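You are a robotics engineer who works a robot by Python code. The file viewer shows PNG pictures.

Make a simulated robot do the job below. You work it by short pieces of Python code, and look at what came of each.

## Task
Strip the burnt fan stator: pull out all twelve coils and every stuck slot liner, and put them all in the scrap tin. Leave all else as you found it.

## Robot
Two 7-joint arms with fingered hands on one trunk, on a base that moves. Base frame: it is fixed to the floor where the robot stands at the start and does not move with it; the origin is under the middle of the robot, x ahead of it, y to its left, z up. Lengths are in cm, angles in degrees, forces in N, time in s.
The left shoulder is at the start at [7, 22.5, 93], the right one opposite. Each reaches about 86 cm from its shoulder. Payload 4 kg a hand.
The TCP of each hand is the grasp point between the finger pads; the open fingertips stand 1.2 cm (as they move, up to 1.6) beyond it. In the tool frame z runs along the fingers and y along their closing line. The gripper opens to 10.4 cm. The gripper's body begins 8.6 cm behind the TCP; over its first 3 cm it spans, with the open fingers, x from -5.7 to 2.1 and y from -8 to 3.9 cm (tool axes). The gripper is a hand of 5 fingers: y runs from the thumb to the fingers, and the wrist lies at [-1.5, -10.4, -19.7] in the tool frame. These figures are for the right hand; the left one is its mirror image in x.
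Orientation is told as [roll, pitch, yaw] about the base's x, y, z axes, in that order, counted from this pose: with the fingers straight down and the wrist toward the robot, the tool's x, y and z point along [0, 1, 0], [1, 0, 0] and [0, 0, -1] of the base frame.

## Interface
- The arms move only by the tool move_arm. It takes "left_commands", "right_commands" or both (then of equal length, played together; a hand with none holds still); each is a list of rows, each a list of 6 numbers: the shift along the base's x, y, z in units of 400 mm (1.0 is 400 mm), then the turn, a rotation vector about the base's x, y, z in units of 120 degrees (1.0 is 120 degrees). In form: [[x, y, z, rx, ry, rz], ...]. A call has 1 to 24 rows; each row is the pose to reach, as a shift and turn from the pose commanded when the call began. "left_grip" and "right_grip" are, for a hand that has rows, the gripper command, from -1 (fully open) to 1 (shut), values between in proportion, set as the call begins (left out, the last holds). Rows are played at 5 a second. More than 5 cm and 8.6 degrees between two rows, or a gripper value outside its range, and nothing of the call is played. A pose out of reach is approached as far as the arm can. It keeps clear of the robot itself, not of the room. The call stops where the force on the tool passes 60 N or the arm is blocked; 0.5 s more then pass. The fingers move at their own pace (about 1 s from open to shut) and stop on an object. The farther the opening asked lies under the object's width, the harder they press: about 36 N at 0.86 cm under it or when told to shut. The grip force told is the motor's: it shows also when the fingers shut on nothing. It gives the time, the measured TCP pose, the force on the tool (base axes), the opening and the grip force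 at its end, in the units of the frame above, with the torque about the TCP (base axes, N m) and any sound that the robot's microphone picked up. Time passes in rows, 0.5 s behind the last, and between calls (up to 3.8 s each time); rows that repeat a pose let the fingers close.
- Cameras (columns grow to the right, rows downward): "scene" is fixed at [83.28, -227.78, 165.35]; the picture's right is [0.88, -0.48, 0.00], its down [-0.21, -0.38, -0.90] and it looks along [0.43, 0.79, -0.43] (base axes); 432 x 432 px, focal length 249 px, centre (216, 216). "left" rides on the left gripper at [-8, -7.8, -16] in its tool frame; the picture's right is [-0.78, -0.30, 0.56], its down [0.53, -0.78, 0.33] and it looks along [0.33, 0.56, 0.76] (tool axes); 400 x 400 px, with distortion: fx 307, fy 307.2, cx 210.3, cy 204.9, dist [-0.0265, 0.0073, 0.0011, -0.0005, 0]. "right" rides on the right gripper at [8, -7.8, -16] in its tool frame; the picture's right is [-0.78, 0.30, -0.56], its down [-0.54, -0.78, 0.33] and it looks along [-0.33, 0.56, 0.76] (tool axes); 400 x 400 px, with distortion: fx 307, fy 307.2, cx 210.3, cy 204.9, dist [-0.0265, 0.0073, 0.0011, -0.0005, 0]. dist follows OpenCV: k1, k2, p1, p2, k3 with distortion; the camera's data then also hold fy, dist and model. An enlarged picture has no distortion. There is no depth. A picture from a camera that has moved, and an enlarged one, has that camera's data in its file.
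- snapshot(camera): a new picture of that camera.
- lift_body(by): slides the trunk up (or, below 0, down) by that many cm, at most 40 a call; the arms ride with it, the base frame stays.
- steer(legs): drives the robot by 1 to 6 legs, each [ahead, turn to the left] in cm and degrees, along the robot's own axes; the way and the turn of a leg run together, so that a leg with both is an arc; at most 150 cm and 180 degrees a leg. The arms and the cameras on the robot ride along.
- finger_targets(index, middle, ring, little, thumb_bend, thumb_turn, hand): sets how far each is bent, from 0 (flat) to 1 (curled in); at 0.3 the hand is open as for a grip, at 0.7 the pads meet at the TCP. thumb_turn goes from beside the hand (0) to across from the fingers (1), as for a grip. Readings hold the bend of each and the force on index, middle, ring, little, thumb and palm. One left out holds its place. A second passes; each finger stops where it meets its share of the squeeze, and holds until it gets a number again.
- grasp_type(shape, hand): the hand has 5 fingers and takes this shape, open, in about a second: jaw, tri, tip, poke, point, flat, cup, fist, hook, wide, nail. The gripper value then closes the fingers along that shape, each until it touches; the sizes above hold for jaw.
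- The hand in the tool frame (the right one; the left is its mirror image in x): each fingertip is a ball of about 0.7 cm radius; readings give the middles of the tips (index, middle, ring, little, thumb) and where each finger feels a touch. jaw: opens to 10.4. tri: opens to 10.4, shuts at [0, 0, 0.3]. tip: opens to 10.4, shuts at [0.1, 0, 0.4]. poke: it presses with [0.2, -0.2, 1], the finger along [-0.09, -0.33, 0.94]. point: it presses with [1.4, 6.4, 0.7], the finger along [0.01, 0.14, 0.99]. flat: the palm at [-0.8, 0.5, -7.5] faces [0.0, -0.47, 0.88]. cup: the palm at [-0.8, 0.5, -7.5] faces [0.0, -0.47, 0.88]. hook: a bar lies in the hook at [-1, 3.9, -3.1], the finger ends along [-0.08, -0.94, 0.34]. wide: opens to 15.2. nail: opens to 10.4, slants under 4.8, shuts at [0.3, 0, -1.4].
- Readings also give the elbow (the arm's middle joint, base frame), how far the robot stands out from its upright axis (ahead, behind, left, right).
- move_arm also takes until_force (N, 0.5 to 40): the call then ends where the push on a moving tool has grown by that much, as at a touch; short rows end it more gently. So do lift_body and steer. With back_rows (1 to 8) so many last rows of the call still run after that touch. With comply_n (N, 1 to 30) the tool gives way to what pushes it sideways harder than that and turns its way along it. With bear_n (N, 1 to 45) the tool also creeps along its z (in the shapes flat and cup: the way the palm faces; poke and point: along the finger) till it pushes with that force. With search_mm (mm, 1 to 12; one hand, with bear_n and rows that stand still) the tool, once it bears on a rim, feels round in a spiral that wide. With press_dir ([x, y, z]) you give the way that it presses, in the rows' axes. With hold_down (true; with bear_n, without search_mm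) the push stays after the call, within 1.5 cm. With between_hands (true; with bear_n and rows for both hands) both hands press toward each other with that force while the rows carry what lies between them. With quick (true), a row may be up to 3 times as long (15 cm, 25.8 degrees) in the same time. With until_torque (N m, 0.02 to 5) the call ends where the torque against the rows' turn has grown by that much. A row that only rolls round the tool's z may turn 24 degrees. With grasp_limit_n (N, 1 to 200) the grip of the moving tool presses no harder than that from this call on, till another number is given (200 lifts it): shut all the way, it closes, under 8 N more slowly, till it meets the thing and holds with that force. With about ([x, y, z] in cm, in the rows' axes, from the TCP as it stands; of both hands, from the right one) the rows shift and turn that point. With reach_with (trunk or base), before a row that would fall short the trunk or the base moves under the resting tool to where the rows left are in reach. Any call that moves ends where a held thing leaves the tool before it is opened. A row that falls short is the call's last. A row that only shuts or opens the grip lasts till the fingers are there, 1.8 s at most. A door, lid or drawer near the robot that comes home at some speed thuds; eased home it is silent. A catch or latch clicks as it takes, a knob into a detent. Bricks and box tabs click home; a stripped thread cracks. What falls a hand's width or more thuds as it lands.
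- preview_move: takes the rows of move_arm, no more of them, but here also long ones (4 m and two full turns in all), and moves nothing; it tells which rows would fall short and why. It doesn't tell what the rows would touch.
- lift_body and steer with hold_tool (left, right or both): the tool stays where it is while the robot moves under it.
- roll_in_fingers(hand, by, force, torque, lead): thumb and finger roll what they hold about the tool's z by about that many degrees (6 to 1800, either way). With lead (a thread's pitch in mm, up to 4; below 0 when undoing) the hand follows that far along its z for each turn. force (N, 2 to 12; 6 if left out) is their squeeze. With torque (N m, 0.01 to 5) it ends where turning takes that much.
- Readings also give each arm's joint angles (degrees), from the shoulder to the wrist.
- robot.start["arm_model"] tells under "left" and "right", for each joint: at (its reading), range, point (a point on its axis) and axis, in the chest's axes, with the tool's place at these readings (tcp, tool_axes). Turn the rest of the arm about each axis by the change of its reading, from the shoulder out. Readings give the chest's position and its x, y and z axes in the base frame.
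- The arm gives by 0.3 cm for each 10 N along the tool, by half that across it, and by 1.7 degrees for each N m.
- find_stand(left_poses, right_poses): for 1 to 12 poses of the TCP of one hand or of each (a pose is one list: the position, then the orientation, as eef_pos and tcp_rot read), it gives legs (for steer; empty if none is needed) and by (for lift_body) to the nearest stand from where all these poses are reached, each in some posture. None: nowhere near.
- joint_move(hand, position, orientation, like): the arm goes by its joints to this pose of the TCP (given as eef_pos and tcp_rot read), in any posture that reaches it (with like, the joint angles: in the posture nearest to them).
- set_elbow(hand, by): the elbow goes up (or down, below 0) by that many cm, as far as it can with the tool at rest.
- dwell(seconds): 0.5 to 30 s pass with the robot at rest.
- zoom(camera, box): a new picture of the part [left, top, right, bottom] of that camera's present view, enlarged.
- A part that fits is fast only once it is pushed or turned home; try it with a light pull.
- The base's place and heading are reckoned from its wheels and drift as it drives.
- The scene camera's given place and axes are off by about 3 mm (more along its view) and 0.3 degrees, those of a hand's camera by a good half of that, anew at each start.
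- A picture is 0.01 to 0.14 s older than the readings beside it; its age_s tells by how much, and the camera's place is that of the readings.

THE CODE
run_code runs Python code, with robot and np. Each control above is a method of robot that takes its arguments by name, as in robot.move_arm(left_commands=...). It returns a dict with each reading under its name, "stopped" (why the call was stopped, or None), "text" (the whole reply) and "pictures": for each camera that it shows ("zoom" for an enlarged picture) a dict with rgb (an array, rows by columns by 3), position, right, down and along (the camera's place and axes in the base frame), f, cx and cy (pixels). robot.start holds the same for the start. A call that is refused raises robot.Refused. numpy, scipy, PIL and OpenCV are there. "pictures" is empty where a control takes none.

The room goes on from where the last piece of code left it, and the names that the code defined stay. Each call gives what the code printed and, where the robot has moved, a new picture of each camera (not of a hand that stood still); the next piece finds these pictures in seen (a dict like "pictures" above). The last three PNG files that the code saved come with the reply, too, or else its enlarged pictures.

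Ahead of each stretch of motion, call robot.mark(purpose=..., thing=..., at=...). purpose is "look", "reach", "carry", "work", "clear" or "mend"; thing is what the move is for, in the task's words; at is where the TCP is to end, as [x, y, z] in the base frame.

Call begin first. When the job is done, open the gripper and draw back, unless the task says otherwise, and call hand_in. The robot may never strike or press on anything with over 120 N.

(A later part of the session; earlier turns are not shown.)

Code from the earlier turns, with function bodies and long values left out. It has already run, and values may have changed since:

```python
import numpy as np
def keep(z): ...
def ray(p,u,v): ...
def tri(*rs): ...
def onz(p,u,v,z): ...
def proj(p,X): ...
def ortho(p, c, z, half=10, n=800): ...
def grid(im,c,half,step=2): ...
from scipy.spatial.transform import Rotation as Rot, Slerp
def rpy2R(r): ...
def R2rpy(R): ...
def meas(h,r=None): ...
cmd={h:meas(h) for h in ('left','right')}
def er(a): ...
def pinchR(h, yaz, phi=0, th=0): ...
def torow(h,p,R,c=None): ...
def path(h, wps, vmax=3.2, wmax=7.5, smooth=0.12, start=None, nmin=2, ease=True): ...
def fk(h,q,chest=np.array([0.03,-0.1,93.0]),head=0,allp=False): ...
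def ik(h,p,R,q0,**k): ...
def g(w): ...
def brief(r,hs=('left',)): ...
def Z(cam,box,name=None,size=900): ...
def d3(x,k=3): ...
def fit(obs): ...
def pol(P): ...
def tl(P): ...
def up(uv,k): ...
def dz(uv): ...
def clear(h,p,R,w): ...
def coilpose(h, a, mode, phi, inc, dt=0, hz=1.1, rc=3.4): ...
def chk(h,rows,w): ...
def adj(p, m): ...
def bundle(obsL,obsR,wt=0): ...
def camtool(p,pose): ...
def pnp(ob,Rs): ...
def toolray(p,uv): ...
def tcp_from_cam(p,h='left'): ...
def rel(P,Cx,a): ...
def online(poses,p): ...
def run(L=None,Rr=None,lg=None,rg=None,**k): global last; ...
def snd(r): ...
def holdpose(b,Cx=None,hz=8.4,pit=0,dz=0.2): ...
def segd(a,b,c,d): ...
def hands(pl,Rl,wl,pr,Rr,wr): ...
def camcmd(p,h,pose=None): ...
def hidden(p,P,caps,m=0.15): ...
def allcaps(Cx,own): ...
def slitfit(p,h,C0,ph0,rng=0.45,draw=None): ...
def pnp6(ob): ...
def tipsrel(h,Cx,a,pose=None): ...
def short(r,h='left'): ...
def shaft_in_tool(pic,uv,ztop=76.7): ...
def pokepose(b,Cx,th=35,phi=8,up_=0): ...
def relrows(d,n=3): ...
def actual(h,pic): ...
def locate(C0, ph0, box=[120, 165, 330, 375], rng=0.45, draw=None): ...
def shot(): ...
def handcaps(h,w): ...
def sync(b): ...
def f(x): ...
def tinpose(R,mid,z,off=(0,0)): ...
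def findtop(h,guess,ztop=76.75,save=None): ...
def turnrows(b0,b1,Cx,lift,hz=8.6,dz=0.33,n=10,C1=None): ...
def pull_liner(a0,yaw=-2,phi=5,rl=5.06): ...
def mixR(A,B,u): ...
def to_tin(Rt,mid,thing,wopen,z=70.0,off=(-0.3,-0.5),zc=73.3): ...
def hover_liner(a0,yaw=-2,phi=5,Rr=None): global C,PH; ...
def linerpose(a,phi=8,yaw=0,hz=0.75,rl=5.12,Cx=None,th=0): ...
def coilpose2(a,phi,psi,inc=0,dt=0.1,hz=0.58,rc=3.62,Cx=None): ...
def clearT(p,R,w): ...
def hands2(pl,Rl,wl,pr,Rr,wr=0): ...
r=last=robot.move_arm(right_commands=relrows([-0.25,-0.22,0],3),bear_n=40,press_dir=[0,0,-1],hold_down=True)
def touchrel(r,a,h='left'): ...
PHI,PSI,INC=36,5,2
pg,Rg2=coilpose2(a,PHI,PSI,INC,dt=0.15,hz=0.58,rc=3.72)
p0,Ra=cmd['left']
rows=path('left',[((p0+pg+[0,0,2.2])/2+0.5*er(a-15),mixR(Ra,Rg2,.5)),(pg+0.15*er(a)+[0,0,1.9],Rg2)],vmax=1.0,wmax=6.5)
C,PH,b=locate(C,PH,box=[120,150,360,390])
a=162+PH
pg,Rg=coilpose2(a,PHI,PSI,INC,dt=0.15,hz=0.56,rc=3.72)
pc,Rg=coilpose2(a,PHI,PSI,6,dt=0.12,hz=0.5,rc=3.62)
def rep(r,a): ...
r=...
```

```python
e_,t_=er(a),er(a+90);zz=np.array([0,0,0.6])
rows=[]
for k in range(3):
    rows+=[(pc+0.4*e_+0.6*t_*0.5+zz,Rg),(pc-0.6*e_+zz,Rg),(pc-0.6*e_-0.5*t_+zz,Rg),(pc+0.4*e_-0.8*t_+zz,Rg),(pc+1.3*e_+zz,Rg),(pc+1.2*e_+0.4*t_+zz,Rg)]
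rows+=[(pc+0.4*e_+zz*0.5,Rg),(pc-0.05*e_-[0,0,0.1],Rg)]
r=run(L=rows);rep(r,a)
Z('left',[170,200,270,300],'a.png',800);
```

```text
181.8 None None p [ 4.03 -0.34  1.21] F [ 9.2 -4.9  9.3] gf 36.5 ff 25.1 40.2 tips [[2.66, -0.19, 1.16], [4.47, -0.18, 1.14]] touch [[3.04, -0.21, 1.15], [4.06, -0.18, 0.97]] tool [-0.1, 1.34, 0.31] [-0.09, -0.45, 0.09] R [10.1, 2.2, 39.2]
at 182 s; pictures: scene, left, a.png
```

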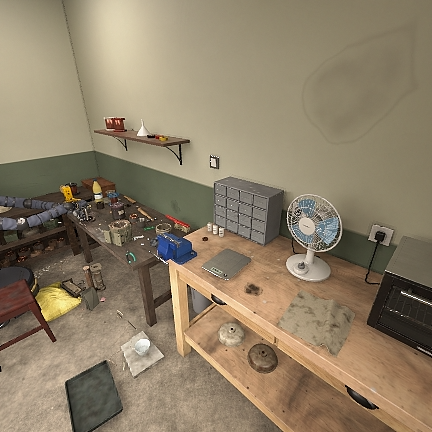

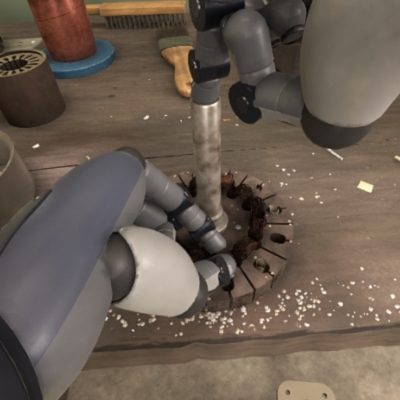

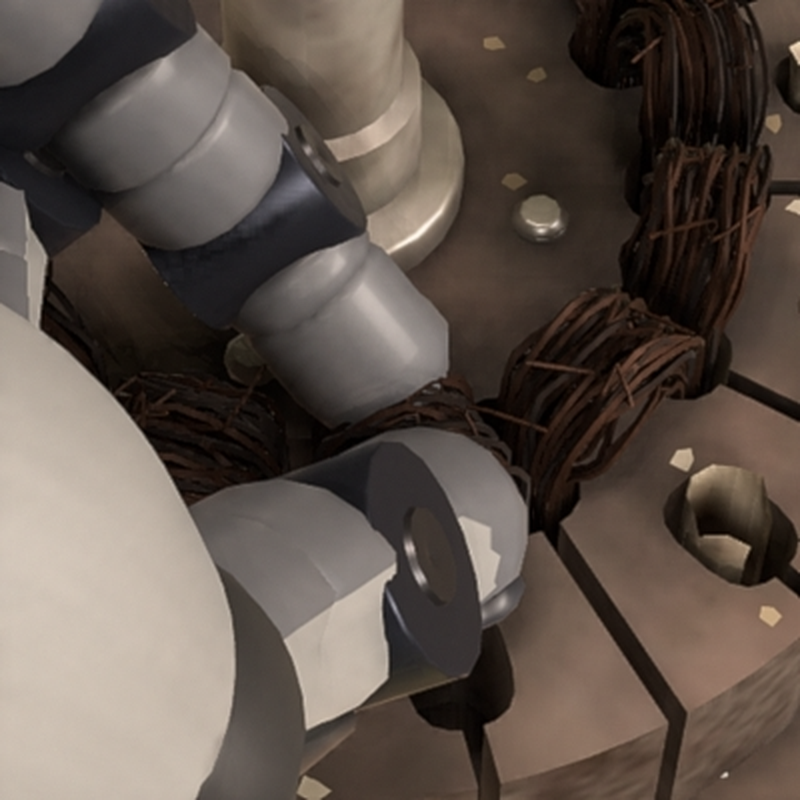

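```python
p0=pc+0.45*e_-0.15*t_
r=run(L=[(p0+[0,0,-0.6],Rg)]*3);rep(r,a)
for z in (1.2,1.8,2.3,2.8,3.3):
    r=run(L=[(p0+[0,0,z],Rg)]);rep(r,a)
    if r['stopped'] or r.get('heard') or r['left_finger forces'][0]<3:break
Z('left',[170,200,270,300],'a.png',800);
```

```text
182.4 None None p [ 4.17 -0.47  1.06] F [ 2.  -0.8 11.9] gf 36.0 ff 29.5 34.9 tips [[2.7, -0.23, 0.94], [4.44, -0.19, 1.08]] touch [[3.15, -0.29, 0.95], [4.14, -0.24, 0.86]] tool [-0.12, 1.43, 0.44] [-0.24, -0.29, 0.11] R [7.6, 2.2, 39.2]
183.1 None None p [ 4.05 -0.36  1.27] F [-0.3  3.  -8.2] gf 36.3 ff 26.9 25.9 tips [[2.73, -0.18, 1.08], [4.41, -0.29, 1.18]] touch [[3.06, -0.18, 1.2], [3.95, -0.1, 1.15]] tool [-0.05, 1.27, 0.43] [0.0, -0.37, 0.06] R [4.5, 2.2, 42.3]
183.6 None None p [ 4.11 -0.4   1.37] F [ -1.4   4.5 -13.7] gf 35.5 ff 25.7 23.9 tips [[2.79, -0.23, 1.17], [4.47, -0.33, 1.29]] touch [[3.17, -0.38, 1.2], [3.94, -0.34, 1.23]] tool [-0.05, 1.27, 0.43] [0.0, -0.37, 0.06] R [4.2, 1.9, 41.6]
184.6 stopped in row 1 (left hand): the held thing left the tool;  None p [ 4.13 -0.4   3.1 ] F [-0.6  0.4 -0.1] gf 6.5 ff 0.1 0.1 tips [[3.22, -0.11, 2.99], [4.49, -0.3, 2.75]] touch [] tool [-0.18, 0.86, 0.38] [0.13, -0.4, 0.29] R [7.8, 1.6, 39.5]
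at 185 s; pictures: scene, left, a.png
```

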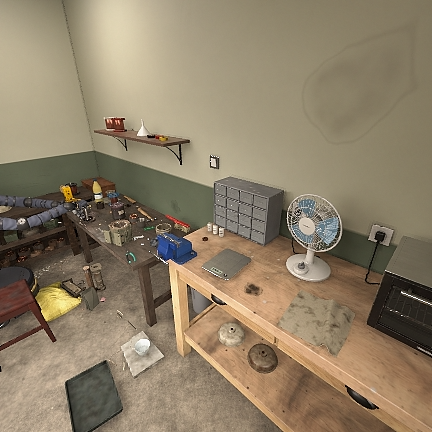

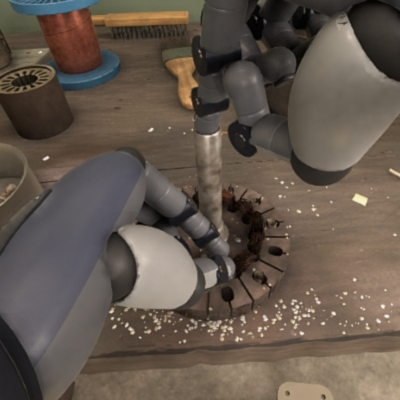

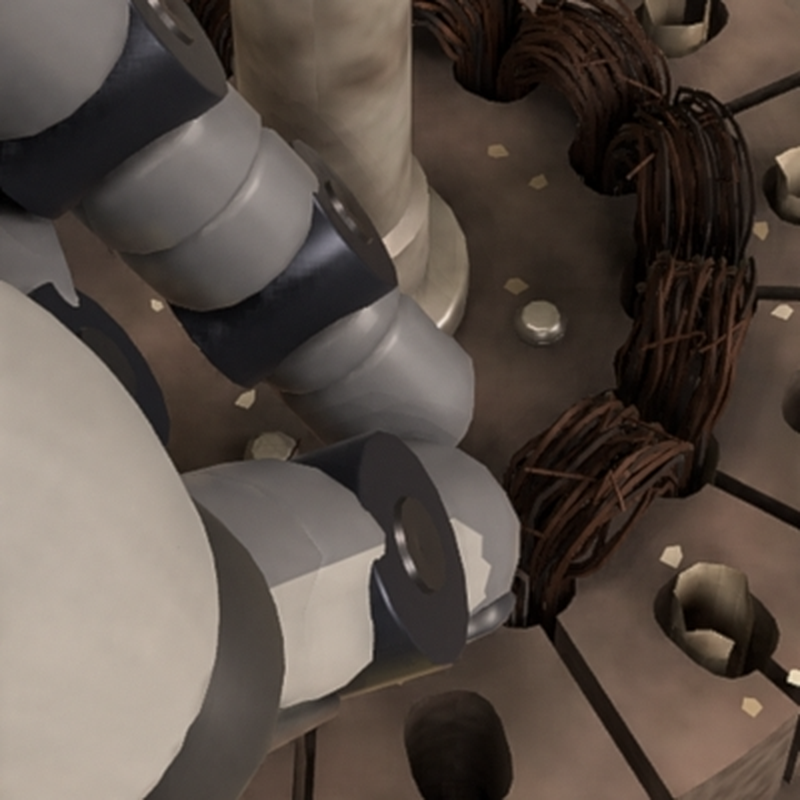

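```python
cmd['left']=meas('left')
C,PH,b=locate(C,PH,box=[120,150,360,390]);sync(b)
a=132+PH
for phi,psi,inc in ((12,22,7),(16,19,7),(16,15,7),(20,15,7),(10,25,7)):
    pg,R2=coilpose2(a,phi,psi,inc,dt=0.05,hz=0.6,rc=3.72)
    q,e=ik('left',pg,R2,np.array(last['left_joint angles']));pts=fk('left',q,allp=True)[2]
    print(phi,psi,q.round(),round(e,2),round(np.linalg.norm(pts[5]-pts[1]),1),clearT(pg,R2,1.4)[0].min().round(2),hands2(pg,R2,1,*cmd['right']),hands2(pg+[0,0,3.5],R2,1,*cmd['right']),[rel(pg+R2@t,C,a) for t in ([-.08,1.42,.41],[0.03,-1.5,.33])])
print(last['right_wrist_force'],last['right_eef_pos'])
```

```text
fit [78.81  2.2  44.64] n 14 inl 14 sd [0.04 0.01 0.3 ]
bias [0.02 0.03 0.  ]
12 22 [ 74.   8. -75.  58.  32. -66.  77.] 0.0 57.9 0.18 (0.3, 22, 22) (0.1, 22, 22) [array([ 2.37, -0.49,  0.71]), array([5.11, 0.48, 0.41])]
16 19 [ 73.  12. -74.  61.  34. -61.  76.] 0.0 57.1 0.28 (0.3, 22, 22) (0.1, 22, 22) [array([ 2.35, -0.42,  0.72]), array([5.14, 0.41, 0.41])]
16 15 [ 73.  13. -74.  61.  37. -58.  71.] 0.0 57.1 0.09 (0.4, 22, 22) (0.2, 22, 22) [array([ 2.33, -0.32,  0.72]), array([5.16, 0.31, 0.41])]
20 15 [ 72.  15. -74.  63.  38. -55.  73.] 0.0 56.6 0.31 (1.2, 22, 22) (0.9, 22, 22) [array([ 2.33, -0.32,  0.73]), array([5.16, 0.31, 0.41])]
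10 25 [ 75.   6. -75.  56.  30. -69.  79.] 0.0 58.5 0.2 (-0.3, 22, 21) (-0.3, 22, 21) [array([ 2.4 , -0.56,  0.71]), array([5.08, 0.55, 0.41])]
[7.8, 1.6, 39.5] [78.34, 1.7, 77.25]
at 185 s; pictures: 391_zoom.png
```

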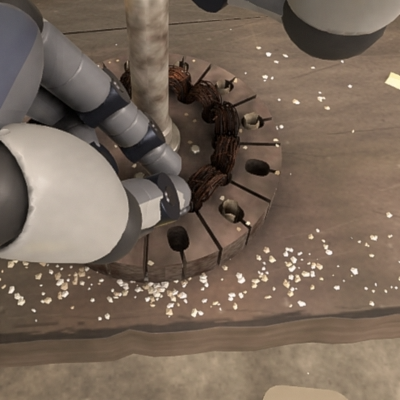

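```python
PHI,PSI,INC=19,17,7
pg,Rg=coilpose2(a,PHI,PSI,INC,dt=0.05,hz=0.6,rc=3.72)
it=np.array(last['left_fingertips'][0]);pt=C+3.6*er(a)+[0,0,2.15]-Rg@it
p0,Ra=cmd['left']
robot.mark(purpose='work',thing='push on a coil to crack its varnish',at=list(pt))
rows=path('left',[((p0+pt+[0,0,.6])/2+0.3*er(a+15),mixR(Ra,Rg,.5)),(pt+[0,0,0.3],Rg)],vmax=1.0,wmax=6)
print(len(rows),[round(float(clearT(p,R,0.0)[0].min()),2) for p,R in rows],[hands2(p,R,0,*cmd['right'])[0] for p,R in rows])
r=run(L=rows);rep(r,a)
C,PH,b=locate(C,PH,box=[120,150,360,390]);sync(b);a=132+PH
pt=C+3.55*er(a)+[0,0,2.15]-Rg@it
r=run(L=[(pt-[0,0,z],Rg) for z in (0.3,1.2,2.0)]);rep(r,a)
if not r.get('heard') and not r['stopped'] and r['left_wrist_force'][2]>10:
    r=run(L=[(pt-[0,0,z],Rg) for z in (2.8,3.5)],until_force=18);rep(r,a)
Z('left',[170,200,270,300],'a.png',800);Z('right',[10,310,100,400],'b.png',800);
```

```text
6 [1.16, 1.24, 1.25, 1.14, 1.05, 1.02] [0.1, 0.0, -0.1, -0.0, -0.0, 0.0]
186.3 None None p [4.51 0.07 2.72] F [0.5 0.2 0. ] gf 35.8 ff 0.0 0.0 tips [[6.73, 1.12, 3.67], [3.13, -0.99, 3.65]] touch [] tool [-0.75, -2.3, -1.06] [0.35, 1.73, -0.88] R [7.0, 1.4, 40.0]
fit [78.73  2.09 44.78] n 16 inl 16 sd [0.03 0.01 0.22]
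bias [ 0.09 -0.12 -0.02]
187.5 None None p [4.79 0.06 1.21] F [ 4.7 -0.1 11.1] gf 36.3 ff 0.0 13.1 tips [[7.03, 1.12, 2.12], [3.29, -0.95, 2.2]] touch [[3.27, -1.28, 1.72]] tool [-0.75, -2.3, -1.06] [0.27, 1.85, -0.87] R [8.7, 2.5, 39.0]
188.6 None None p [4.77 0.12 0.92] F [ 8.6 -0.3 25.1] gf 36.1 ff 0.0 26.6 tips [[7.03, 1.18, 1.79], [3.16, -0.98, 2.29]] touch [[2.88, -1.4, 1.52]] tool [-0.75, -2.3, -1.06] [0.21, 2.05, -1.2] R [11.2, 1.8, 37.1]
at 189 s; pictures: scene, left, a.png, b.png
```

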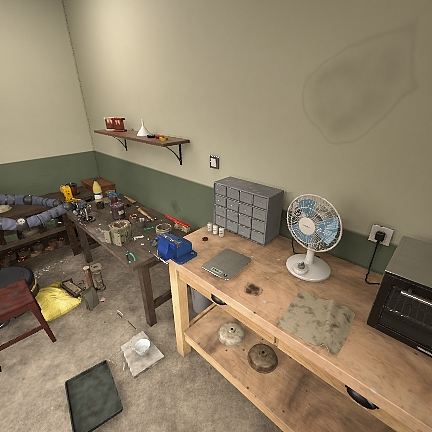

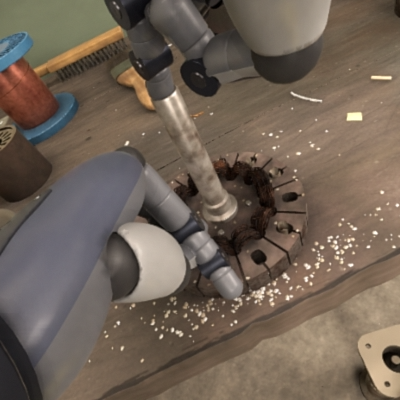

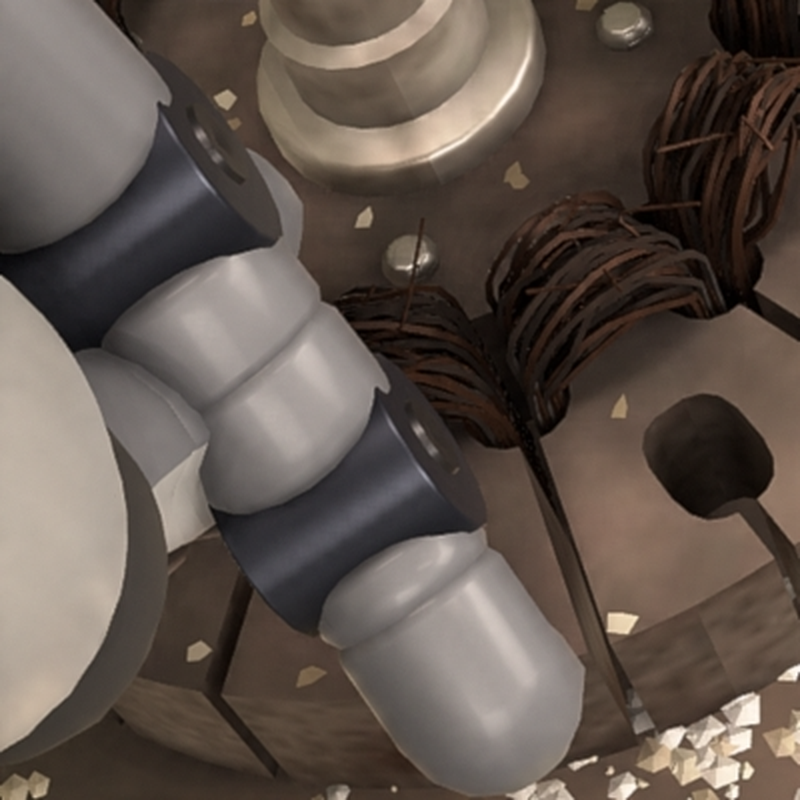

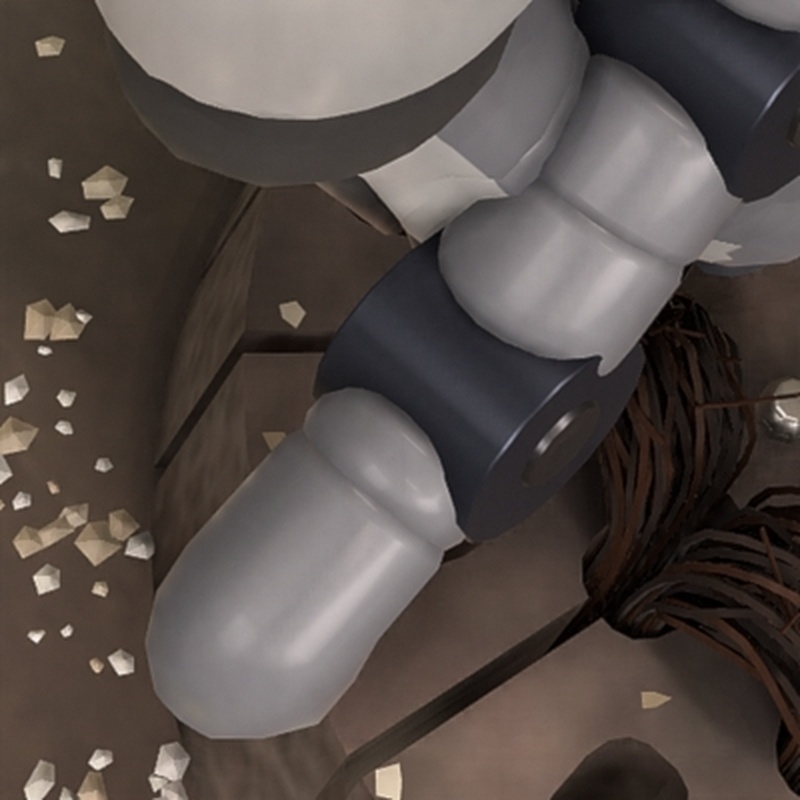

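```python
p1=cmd['left'][0]
r=run(L=[(p1+0.3*er(a)-[0,0,z],Rg) for z in (0.8,1.4)],until_force=14);rep(r,a)
print(r['text'][-300:])
```

```text
189.5 None None p [4.8  0.02 0.54] F [12.8 -3.5 38.7] gf 35.7 ff 0.0 39.4 tips [[7.07, 1.08, 1.37], [3.0, -1.03, 2.19]] touch [[3.2, -1.48, 1.48]] tool [-0.75, -2.3, -1.06] [0.03, 2.28, -1.36] R [12.2, 0.8, 36.6]
ft joints allow a turn about the tool's z of: [40.0, -60.0]
trunk travel left (down, up): [-42.6, 51.4]
robot x, y, heading: [0.25, 0.02, 0.0]
stands out: [82.4, 27.0, 36.6, 32.8]
chest position: [-0.87, 0.01, 93.11]
chest axes: [[0.9999, 0.0002, 0.0116], [-0.0002, 1.0, 0.0], [-0.0116, 0.0, 0.9999]]
at 190 s; pictures: scene, left
```

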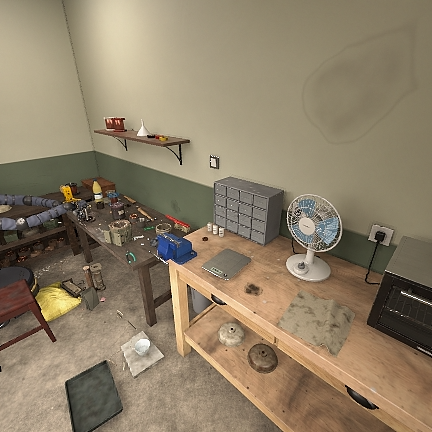

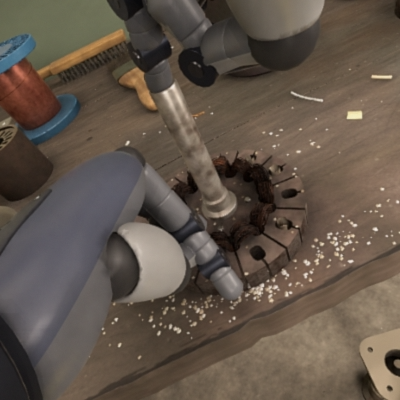

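```python
a=102+PH
for phi,psi,inc in ((12,22,7),(16,19,7),(16,16,7),(20,15,7),(10,25,7),(14,20,7)):
    pg,R2=coilpose2(a,phi,psi,inc,dt=0.05,hz=0.6,rc=3.72)
    q,e=ik('left',pg,R2,np.array(last['left_joint angles']));pts=fk('left',q,allp=True)[2]
    print(phi,psi,q.round(),round(e,2),round(np.linalg.norm(pts[5]-pts[1]),1),clearT(pg,R2,1.4)[0].min().round(2),hands2(pg,R2,1,*cmd['right']),hands2(pg+[0,0,3.5],R2,1,*cmd['right']))
pg,R2=coilpose2(a,14,20,7,dt=0.05,hz=0.6,rc=3.72)
print(robot.preview_move(left_commands=[torow('left',pg+[0,0,3],R2),torow('left',pg-[0,0,.5],R2)])['text'][:200])
print(cmd['left'][0],meas('left')[0])
```

```text
12 22 [ 74.  15. -71.  55.  57. -48.  33.] 0.0 58.7 0.18 (1.4, 20, 1) (1.0, 3, 0)
16 19 [ 72.  15. -65.  52.  63. -47.  23.] 0.0 59.2 0.28 (1.8, 20, 0) (1.2, 3, 0)
16 16 [ 71.  14. -62.  50.  66. -48.  16.] 0.0 59.7 0.14 (1.7, 20, 0) (1.1, 3, 0)
20 15 [ 69.  13. -57.  47.  70. -49.  10.] 0.0 60.2 0.31 (2.1, 20, 1) (1.4, 3, 0)
10 25 [ 75.  15. -73.  56.  53. -50.  40.] 0.0 58.4 0.2 (1.3, 20, 0) (0.9, 3, 0)
14 20 [ 73.  15. -68.  53.  61. -48.  27.] 0.0 59.0 0.21 (1.6, 20, 0) (1.1, 3, 0)
every row is in reach
left fingertips at the last pose, as now bent (base frame): [[73.0, 4.5, 68.1], [76.0, 6.4, 72.0], [75.3, 8.5, 72.9], [75.5, 9.8, 73.0], [77.5, 4.3, 68.7]]
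[73.95134943  2.38650157 64.16364582] [73.94  2.34 67.26]
at 190 s; pictures: scene
```

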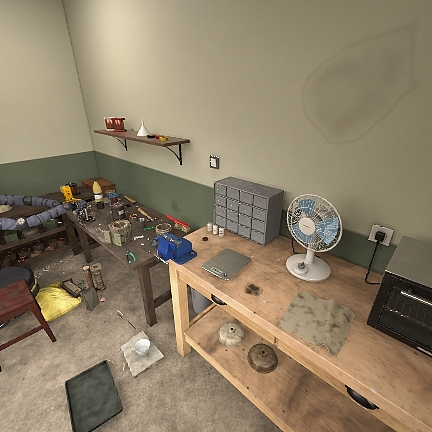

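```python
PHI,PSI,INC=16,17,7
pg,R2=coilpose2(a,PHI,PSI,INC,dt=0.05,hz=0.6,rc=3.72)
robot.mark(purpose='mend',thing='grip the tall coil',at=list(pg))
p0,Ra=cmd['left'];pu=np.array([74.1,2.6,69.4])
r=run(L=[(p0+[0,0,2.6],Ra),(pu,Ra)]);rep(r,a)
rows=path('left',[((pu+pg+[0,0,2.3])/2+0.3*er(a+15)+[0,0,.3],mixR(Ra,R2,.5)),(pg+0.2*er(a)+[0,0,2.2],R2)],vmax=1.0,wmax=6)
print(len(rows),[round(float(clearT(p,R,1.4)[0].min()),2) for p,R in rows],[hands2(p,R,1.4,*cmd['right'])[0] for p,R in rows])
r=run(L=rows,lg=g(1.4));rep(r,a);Rg=R2
C,PH,b=locate(C,PH,box=[120,150,360,390]);sync(b);a=102+PH
pg,Rg=coilpose2(a,PHI,PSI,INC,dt=0.05,hz=0.8,rc=3.72)
r=run(L=[(pg+[0,0,z],Rg) for z in (1.3,0.7,0.25,0)]);rep(r,a)
Z('left',[170,200,270,300],'a.png',800);Z('right',[10,290,120,400],'b.png',800);
```

```text
190.5 None None p [4.47 2.11 2.75] F [-0.1 -1.1  0.3] gf 36.3 ff 0.0 0.1 tips [[6.01, 4.18, 3.77], [3.75, 0.48, 3.67]] touch [] tool [-0.71, -2.42, -1.17] [0.33, 1.78, -0.85] R [4.4, 0.8, 42.0]
7 [0.97, 0.82, 0.7, 0.55, 0.42, 0.35, 0.33] [0.4, 1.2, 2.1, 1.9, 1.7, 1.7, 1.6]
192.5 None None p [ 4.17 -0.13  3.22] F [ 0.8 -0.8  0.2] gf 0.1 ff 0.0 0.0 tips [[2.78, -0.46, 3.09], [5.5, 0.32, 2.75]] touch [] tool [-0.01, 1.4, 0.32] [0.04, -1.45, 0.29] R [4.7, 1.4, 41.9]
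fit [78.68  2.16 44.77] n 16 inl 16 sd [0.02 0.02 0.21]
bias [-0.13  0.12  0.16]
193.7 None None p [ 3.79 -0.11  1.47] F [ 2.2 -1.   7.5] gf 0.0 ff 0.0 7.1 tips [[2.39, -0.44, 1.34], [5.11, 0.34, 1.0]] touch [[5.14, 0.59, 0.05]] tool [-0.01, 1.4, 0.32] [0.04, -1.45, 0.29] R [5.8, 0.2, 40.7]
at 194 s; pictures: scene, left, a.png, b.png
```

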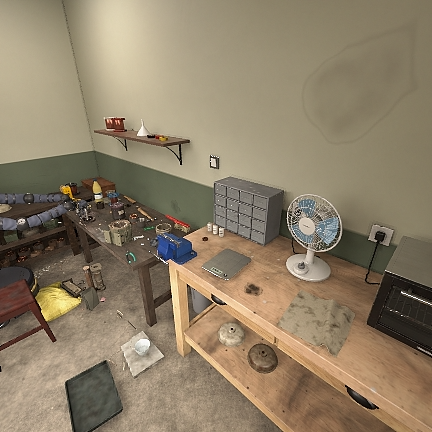

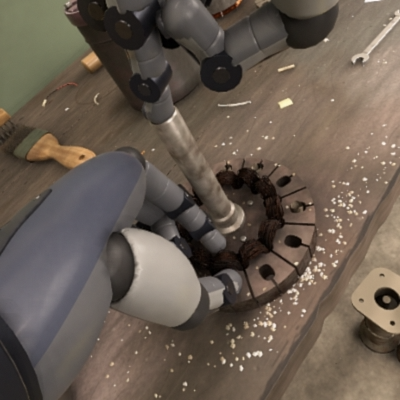

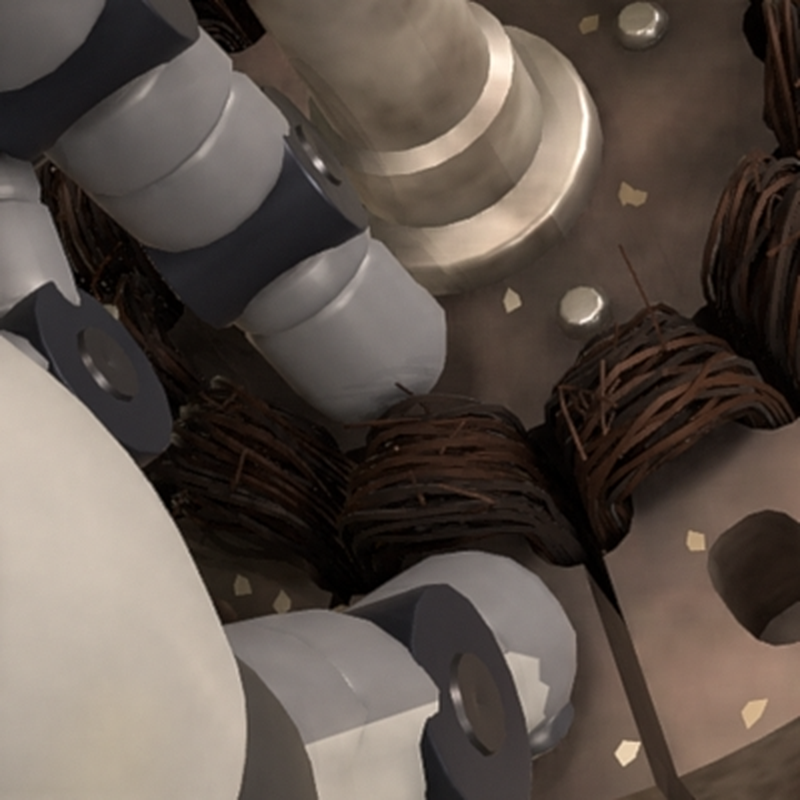

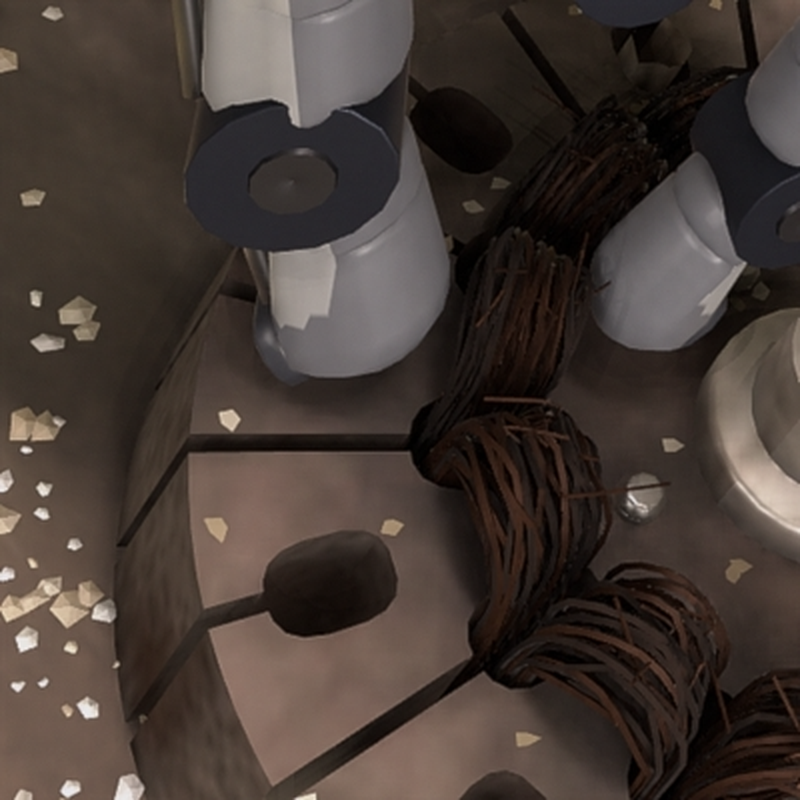

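```python
pc,Rg=coilpose2(a,PHI,PSI,4,dt=0.0,hz=0.3,rc=3.62)
r=run(L=[((pg+pc)/2,Rg)]+[(pc,Rg)]*4,lg=1,grasp_limit_n=200);rep(r,a)
Z('left',[170,200,270,300],'a.png',800);Z('right',[10,290,120,400],'b.png',800);
```

```text
195.2 None None p [3.68 0.11 1.16] F [3.1 0.5 9.5] gf 35.8 ff 33.4 37.3 tips [[2.67, 0.14, 1.0], [4.4, 0.13, 0.83]] touch [[3.02, 0.04, 0.68], [3.99, 0.2, 0.82]] tool [-0.26, 0.94, 0.31] [0.26, -0.72, 0.21] R [7.6, 0.8, 39.2]
at 195 s; pictures: scene, left, a.png, b.png
```

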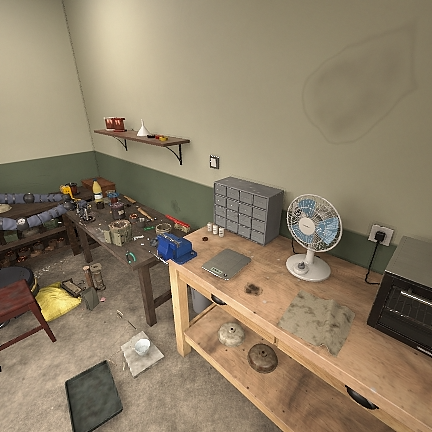

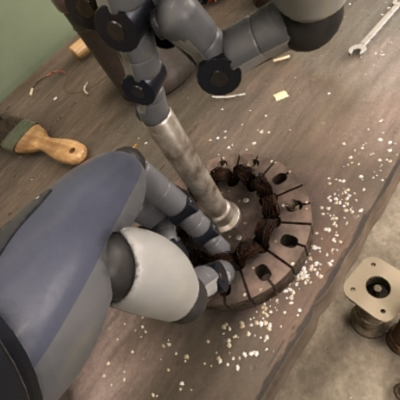

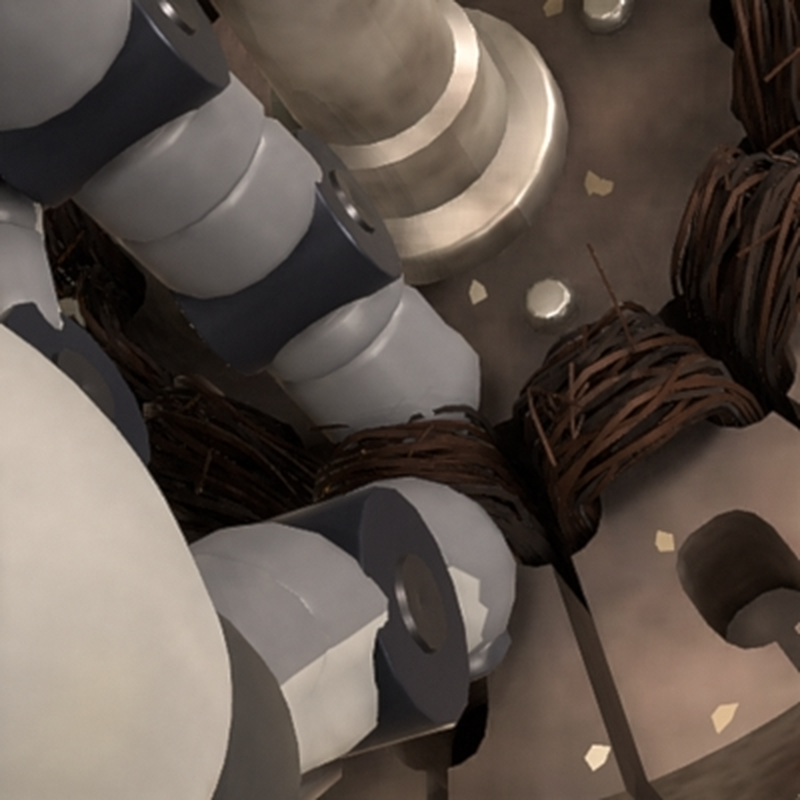

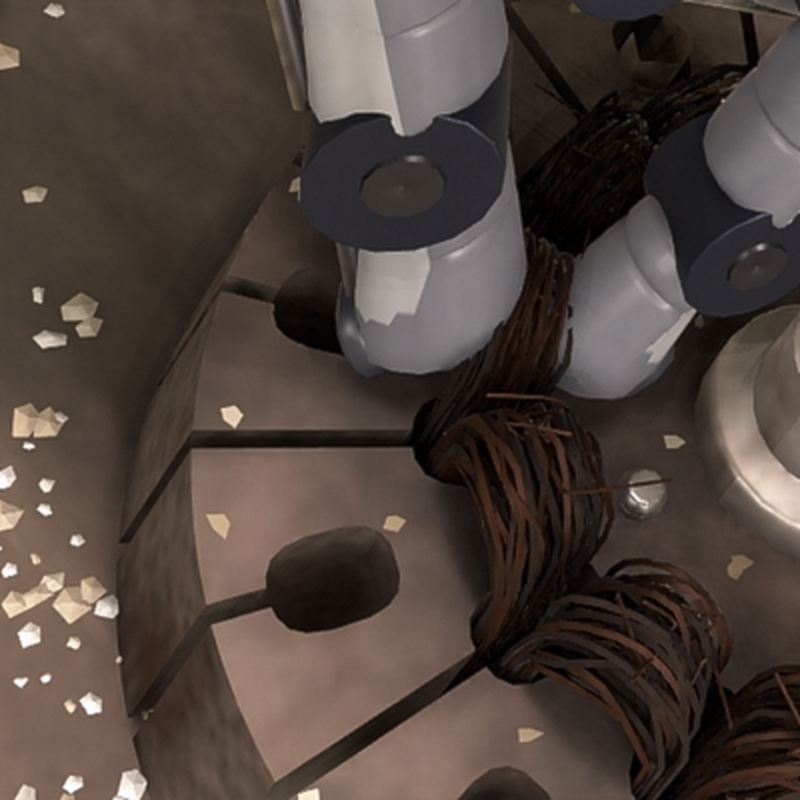

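```python
robot.mark(purpose='work',thing='pull out a coil',at=list(pc+[0,0,4]))
p0=pc+0.15*er(a)
for z in (3.3,4.1,4.7):
    r=run(L=[(p0+[0,0,z],Rg)]);rep(r,a)
    if r['stopped'] or r.get('heard') or r['left_finger forces'][0]<3:break
Z('left',[150,180,290,320],'a.png',800);Z('right',[10,290,120,400],'b.png',800);
```

```text
196.3 stopped in row 1 (left hand): the held thing left the tool;  None p [ 3.84 -0.08  3.78] F [-0.4  0.7  0.1] gf 36.4 ff 0.0 0.0 tips [[3.3, 0.16, 3.51], [4.31, -0.07, 3.56]] touch [] tool [-0.29, 0.42, 0.39] [0.18, -0.47, 0.15] R [4.8, 2.1, 40.2]
at 196 s; pictures: scene, left, a.png, b.png
```

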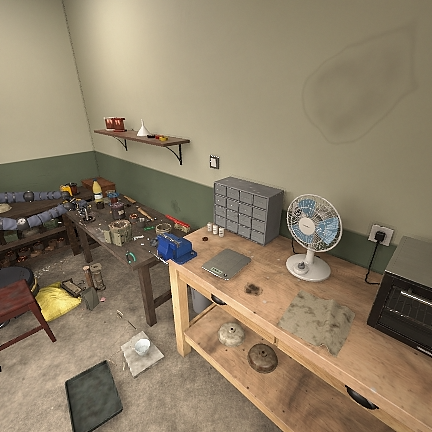

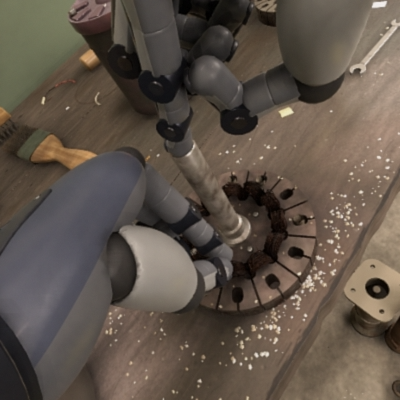

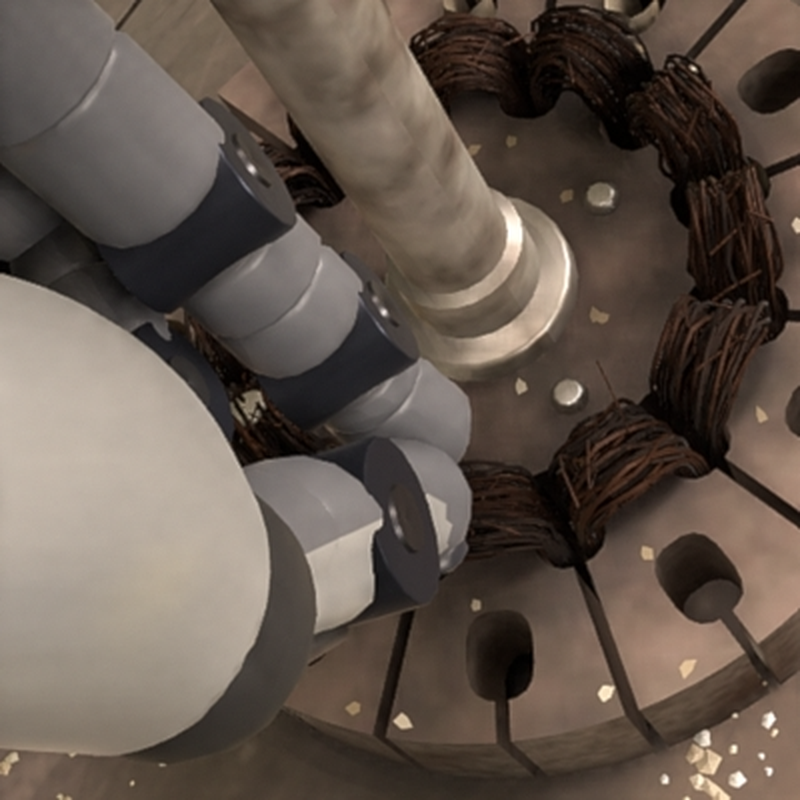

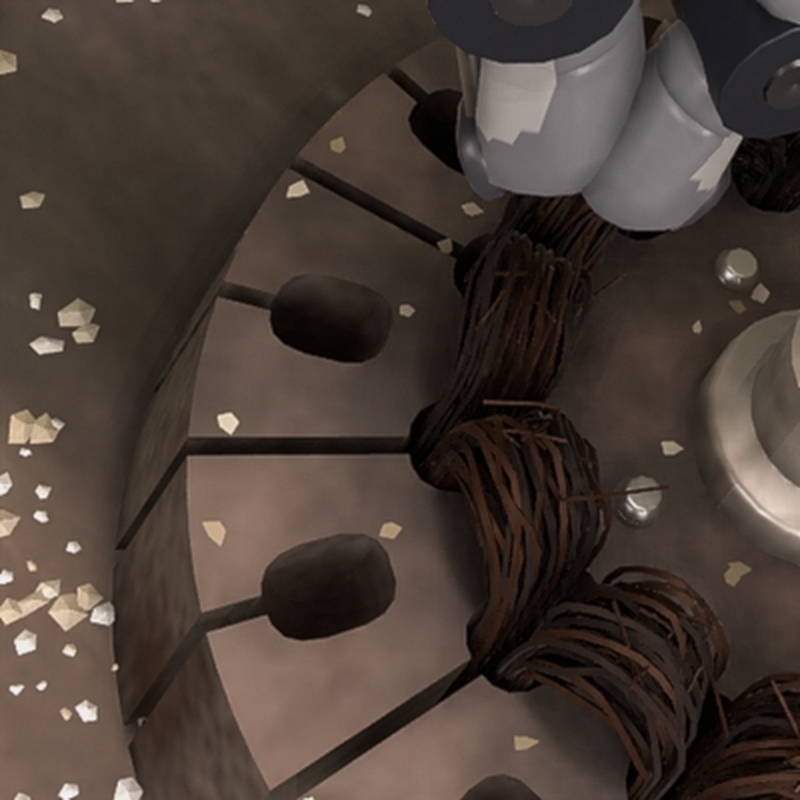

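```python
cmd['left']=(meas('left')[0],Rg)
C,PH,b=locate(C,PH,box=[120,150,360,390]);sync(b);a=102+PH
def twist(p,R,d):
    R2=R@Rot.from_euler('z',-d,degrees=True).as_matrix();return p,R2
pc,Rg=coilpose2(a,16,17,3,dt=0.0,hz=0.9,rc=3.6)
for d in (0,18,32,42):
    p,R=twist(pc,Rg,d);q,e=ik('left',p,R,np.array(last['left_joint angles']))
    print(d,R2rpy(R).round(),q.round(),clearT(p,R,0.2)[0].min().round(2),hands2(p,R,0.2,*cmd['right']),hands2(p+[0,0,3.5],R,0.2,*cmd['right']))
print(last['left_fingertips'][0],last['left_fingertips'][4])
```

```text
fit [78.74  2.07 44.76] n 17 inl 17 sd [0.02 0.02 0.17]
bias [-0.06  0.06  0.07]
0 [-16.  -3. -16.] [ 76.  12. -71.  45.  74. -49.  17.] 0.05 (1.2, 20, 0) (0.8, 3, 0)
18 [-16.   2.   1.] [ 78.  11. -75.  47.  62. -55.  44.] 0.83 (1.7, 20, 1) (1.4, 20, 2)
32 [-15.   6.  15.] [ 80.   8. -77.  45.  57. -61.  60.] 1.26 (0.7, 22, 20) (1.9, 20, 2)
42 [-14.   8.  24.] [ 81.   4. -79.  40.  56. -66.  69.] 1.54 (-1.0, 22, 20) (1.7, 22, 20)
[-0.29, 0.42, 0.39] [0.18, -0.47, 0.15]
at 196 s; pictures: 418_zoom.png
```

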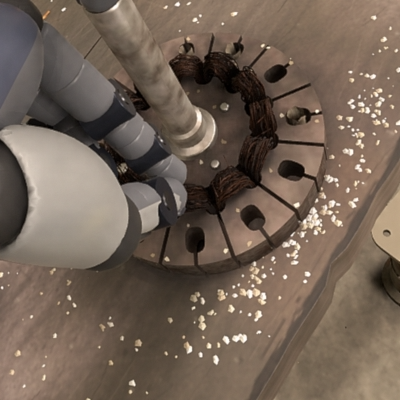

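```python
PHI,PSI,INC=22,15,2
pg,R2=coilpose2(a,PHI,PSI,INC,dt=-0.05,hz=0.8,rc=3.72)
robot.mark(purpose='mend',thing='grip the coil anew after the slip',at=list(pg))
p0,Ra=cmd['left']
r=run(L=[(pg+0.15*er(a)+[0,0,2.3],mixR(Ra,R2,.5)),(pg+0.15*er(a)+[0,0,2.0],R2),(pg+0.05*er(a)+[0,0,1.6],R2)]+[(pg+[0,0,z],R2) for z in (1.1,0.6,0.2,0)],lg=g(1.4));rep(r,a)
pc,Rg=coilpose2(a,PHI,PSI,3,dt=0.0,hz=0.45,rc=3.6)
r=run(L=[((pg+pc)/2,Rg)]+[(pc,Rg)]*4,lg=1,grasp_limit_n=200);rep(r,a)
robot.mark(purpose='work',thing='wedge the pinch on a coil and pull it out',at=list(pc+[0,0,4]))
for ds in ((7,14,21),(27,33)):
    r=run(L=[twist(pc,Rg,d) for d in ds]);rep(r,a);print(r['left_ft_torque'])
    if r['stopped'] or r['left_finger forces'][0]<10:break
Z('left',[170,200,270,300],'a.png',800);Z('right',[10,290,120,400],'b.png',800);
```

```text
198.2 None None p [ 3.84 -0.19  1.29] F [ 1.8 -0.9  4.4] gf 0.1 ff 0.1 4.8 tips [[2.44, -0.49, 0.96], [5.3, 0.37, 1.01]] touch [[5.32, 0.36, 0.09]] tool [0.07, 1.42, 0.38] [-0.06, -1.56, 0.27] R [8.1, 2.0, 39.6]
199.7 None None p [ 3.71 -0.09  1.18] F [5.3 1.3 7.1] gf 35.6 ff 30.8 39.7 tips [[2.77, -0.05, 1.02], [4.45, 0.27, 0.92]] touch [[3.07, -0.05, 0.99], [4.06, 0.11, 0.87]] tool [-0.18, 0.88, 0.3] [-0.06, -0.82, 0.26] R [7.9, 2.7, 39.0]
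200.9 None None p [3.64 0.13 1.19] F [4.2 3.4 7.8] gf 36.0 ff 33.8 36.2 tips [[2.85, 0.04, 0.98], [4.56, 0.28, 1.0]] touch [[3.16, -0.06, 0.88], [3.98, 0.27, 0.94]] tool [-0.28, 0.72, 0.28] [0.47, -0.83, 0.09] R [8.0, 3.2, 40.0]
[0.03, -0.02, -0.07]
201.7 None None p [3.57 0.14 1.21] F [2.2 3.  9. ] gf 36.2 ff 38.8 38.4 tips [[2.89, -0.2, 0.97], [4.59, 0.29, 1.0]] touch [[3.19, -0.08, 0.94], [4.25, 0.33, 1.01]] tool [-0.19, 0.75, 0.2] [0.7, -0.78, 0.1] R [9.2, 4.5, 38.9]
[0.03, -0.02, -0.07]
at 202 s; pictures: scene, left, a.png, b.png
```

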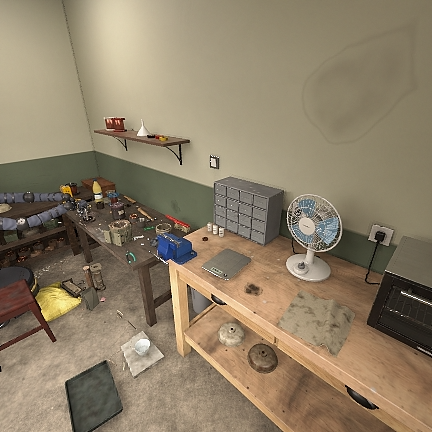

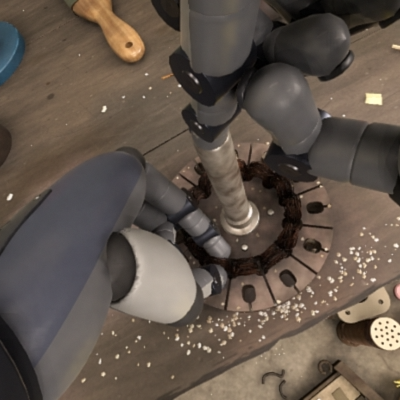

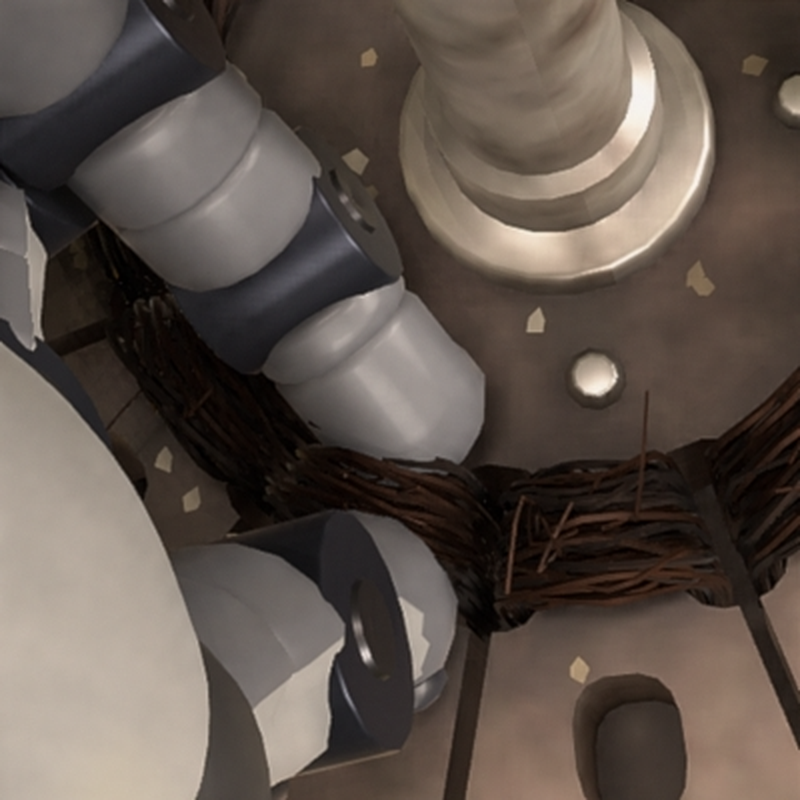

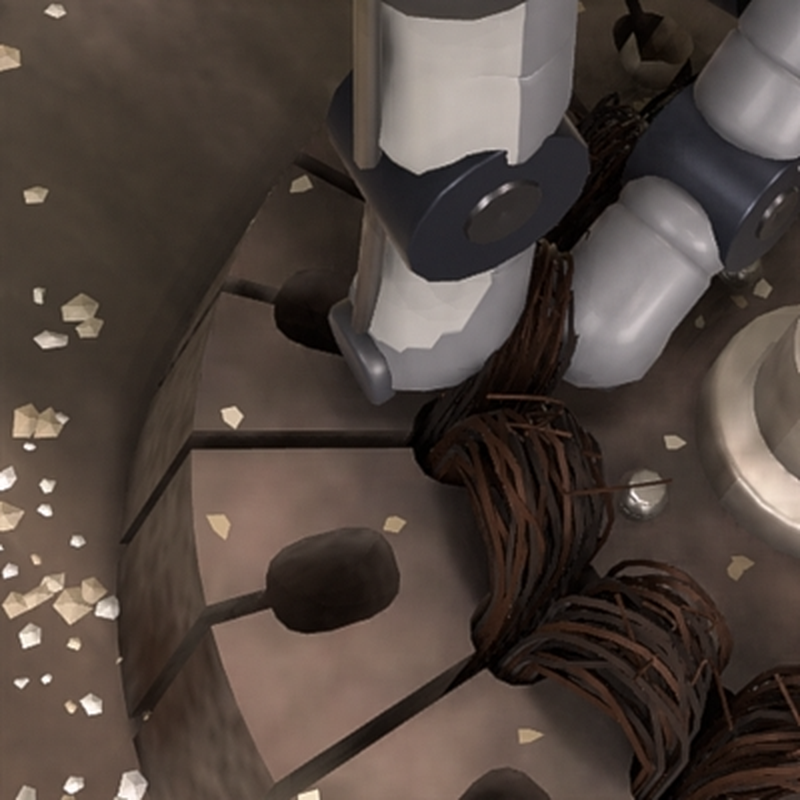

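```python
for i in range(2):
    r=last=robot.dwell(seconds=1.0);rep(r,a);print(r['left_ft_torque'])
Z('left',[170,200,270,300],'a.png',800);
```

```text
202.7 None None p [3.58 0.14 1.21] F [2.1 4.  8.4] gf 36.0 ff 39.8 39.2 tips [[2.9, -0.2, 0.97], [4.6, 0.29, 1.0]] touch [[3.17, -0.14, 0.8], [4.26, 0.3, 1.05]] tool [-0.19, 0.75, 0.2] [0.7, -0.78, 0.1] R [9.1, 2.9, 39.5]
[-0.03, -0.01, -0.08]
203.7 None None p [3.58 0.14 1.21] F [2.9 3.8 7.7] gf 36.6 ff 39.9 39.2 tips [[2.9, -0.2, 0.97], [4.6, 0.29, 1.0]] touch [[3.2, -0.14, 0.88], [4.2, 0.22, 1.04]] tool [-0.19, 0.75, 0.2] [0.7, -0.78, 0.1] R [8.0, 2.7, 39.7]
[0.02, -0.03, -0.11]
at 204 s; pictures: scene, a.png
```

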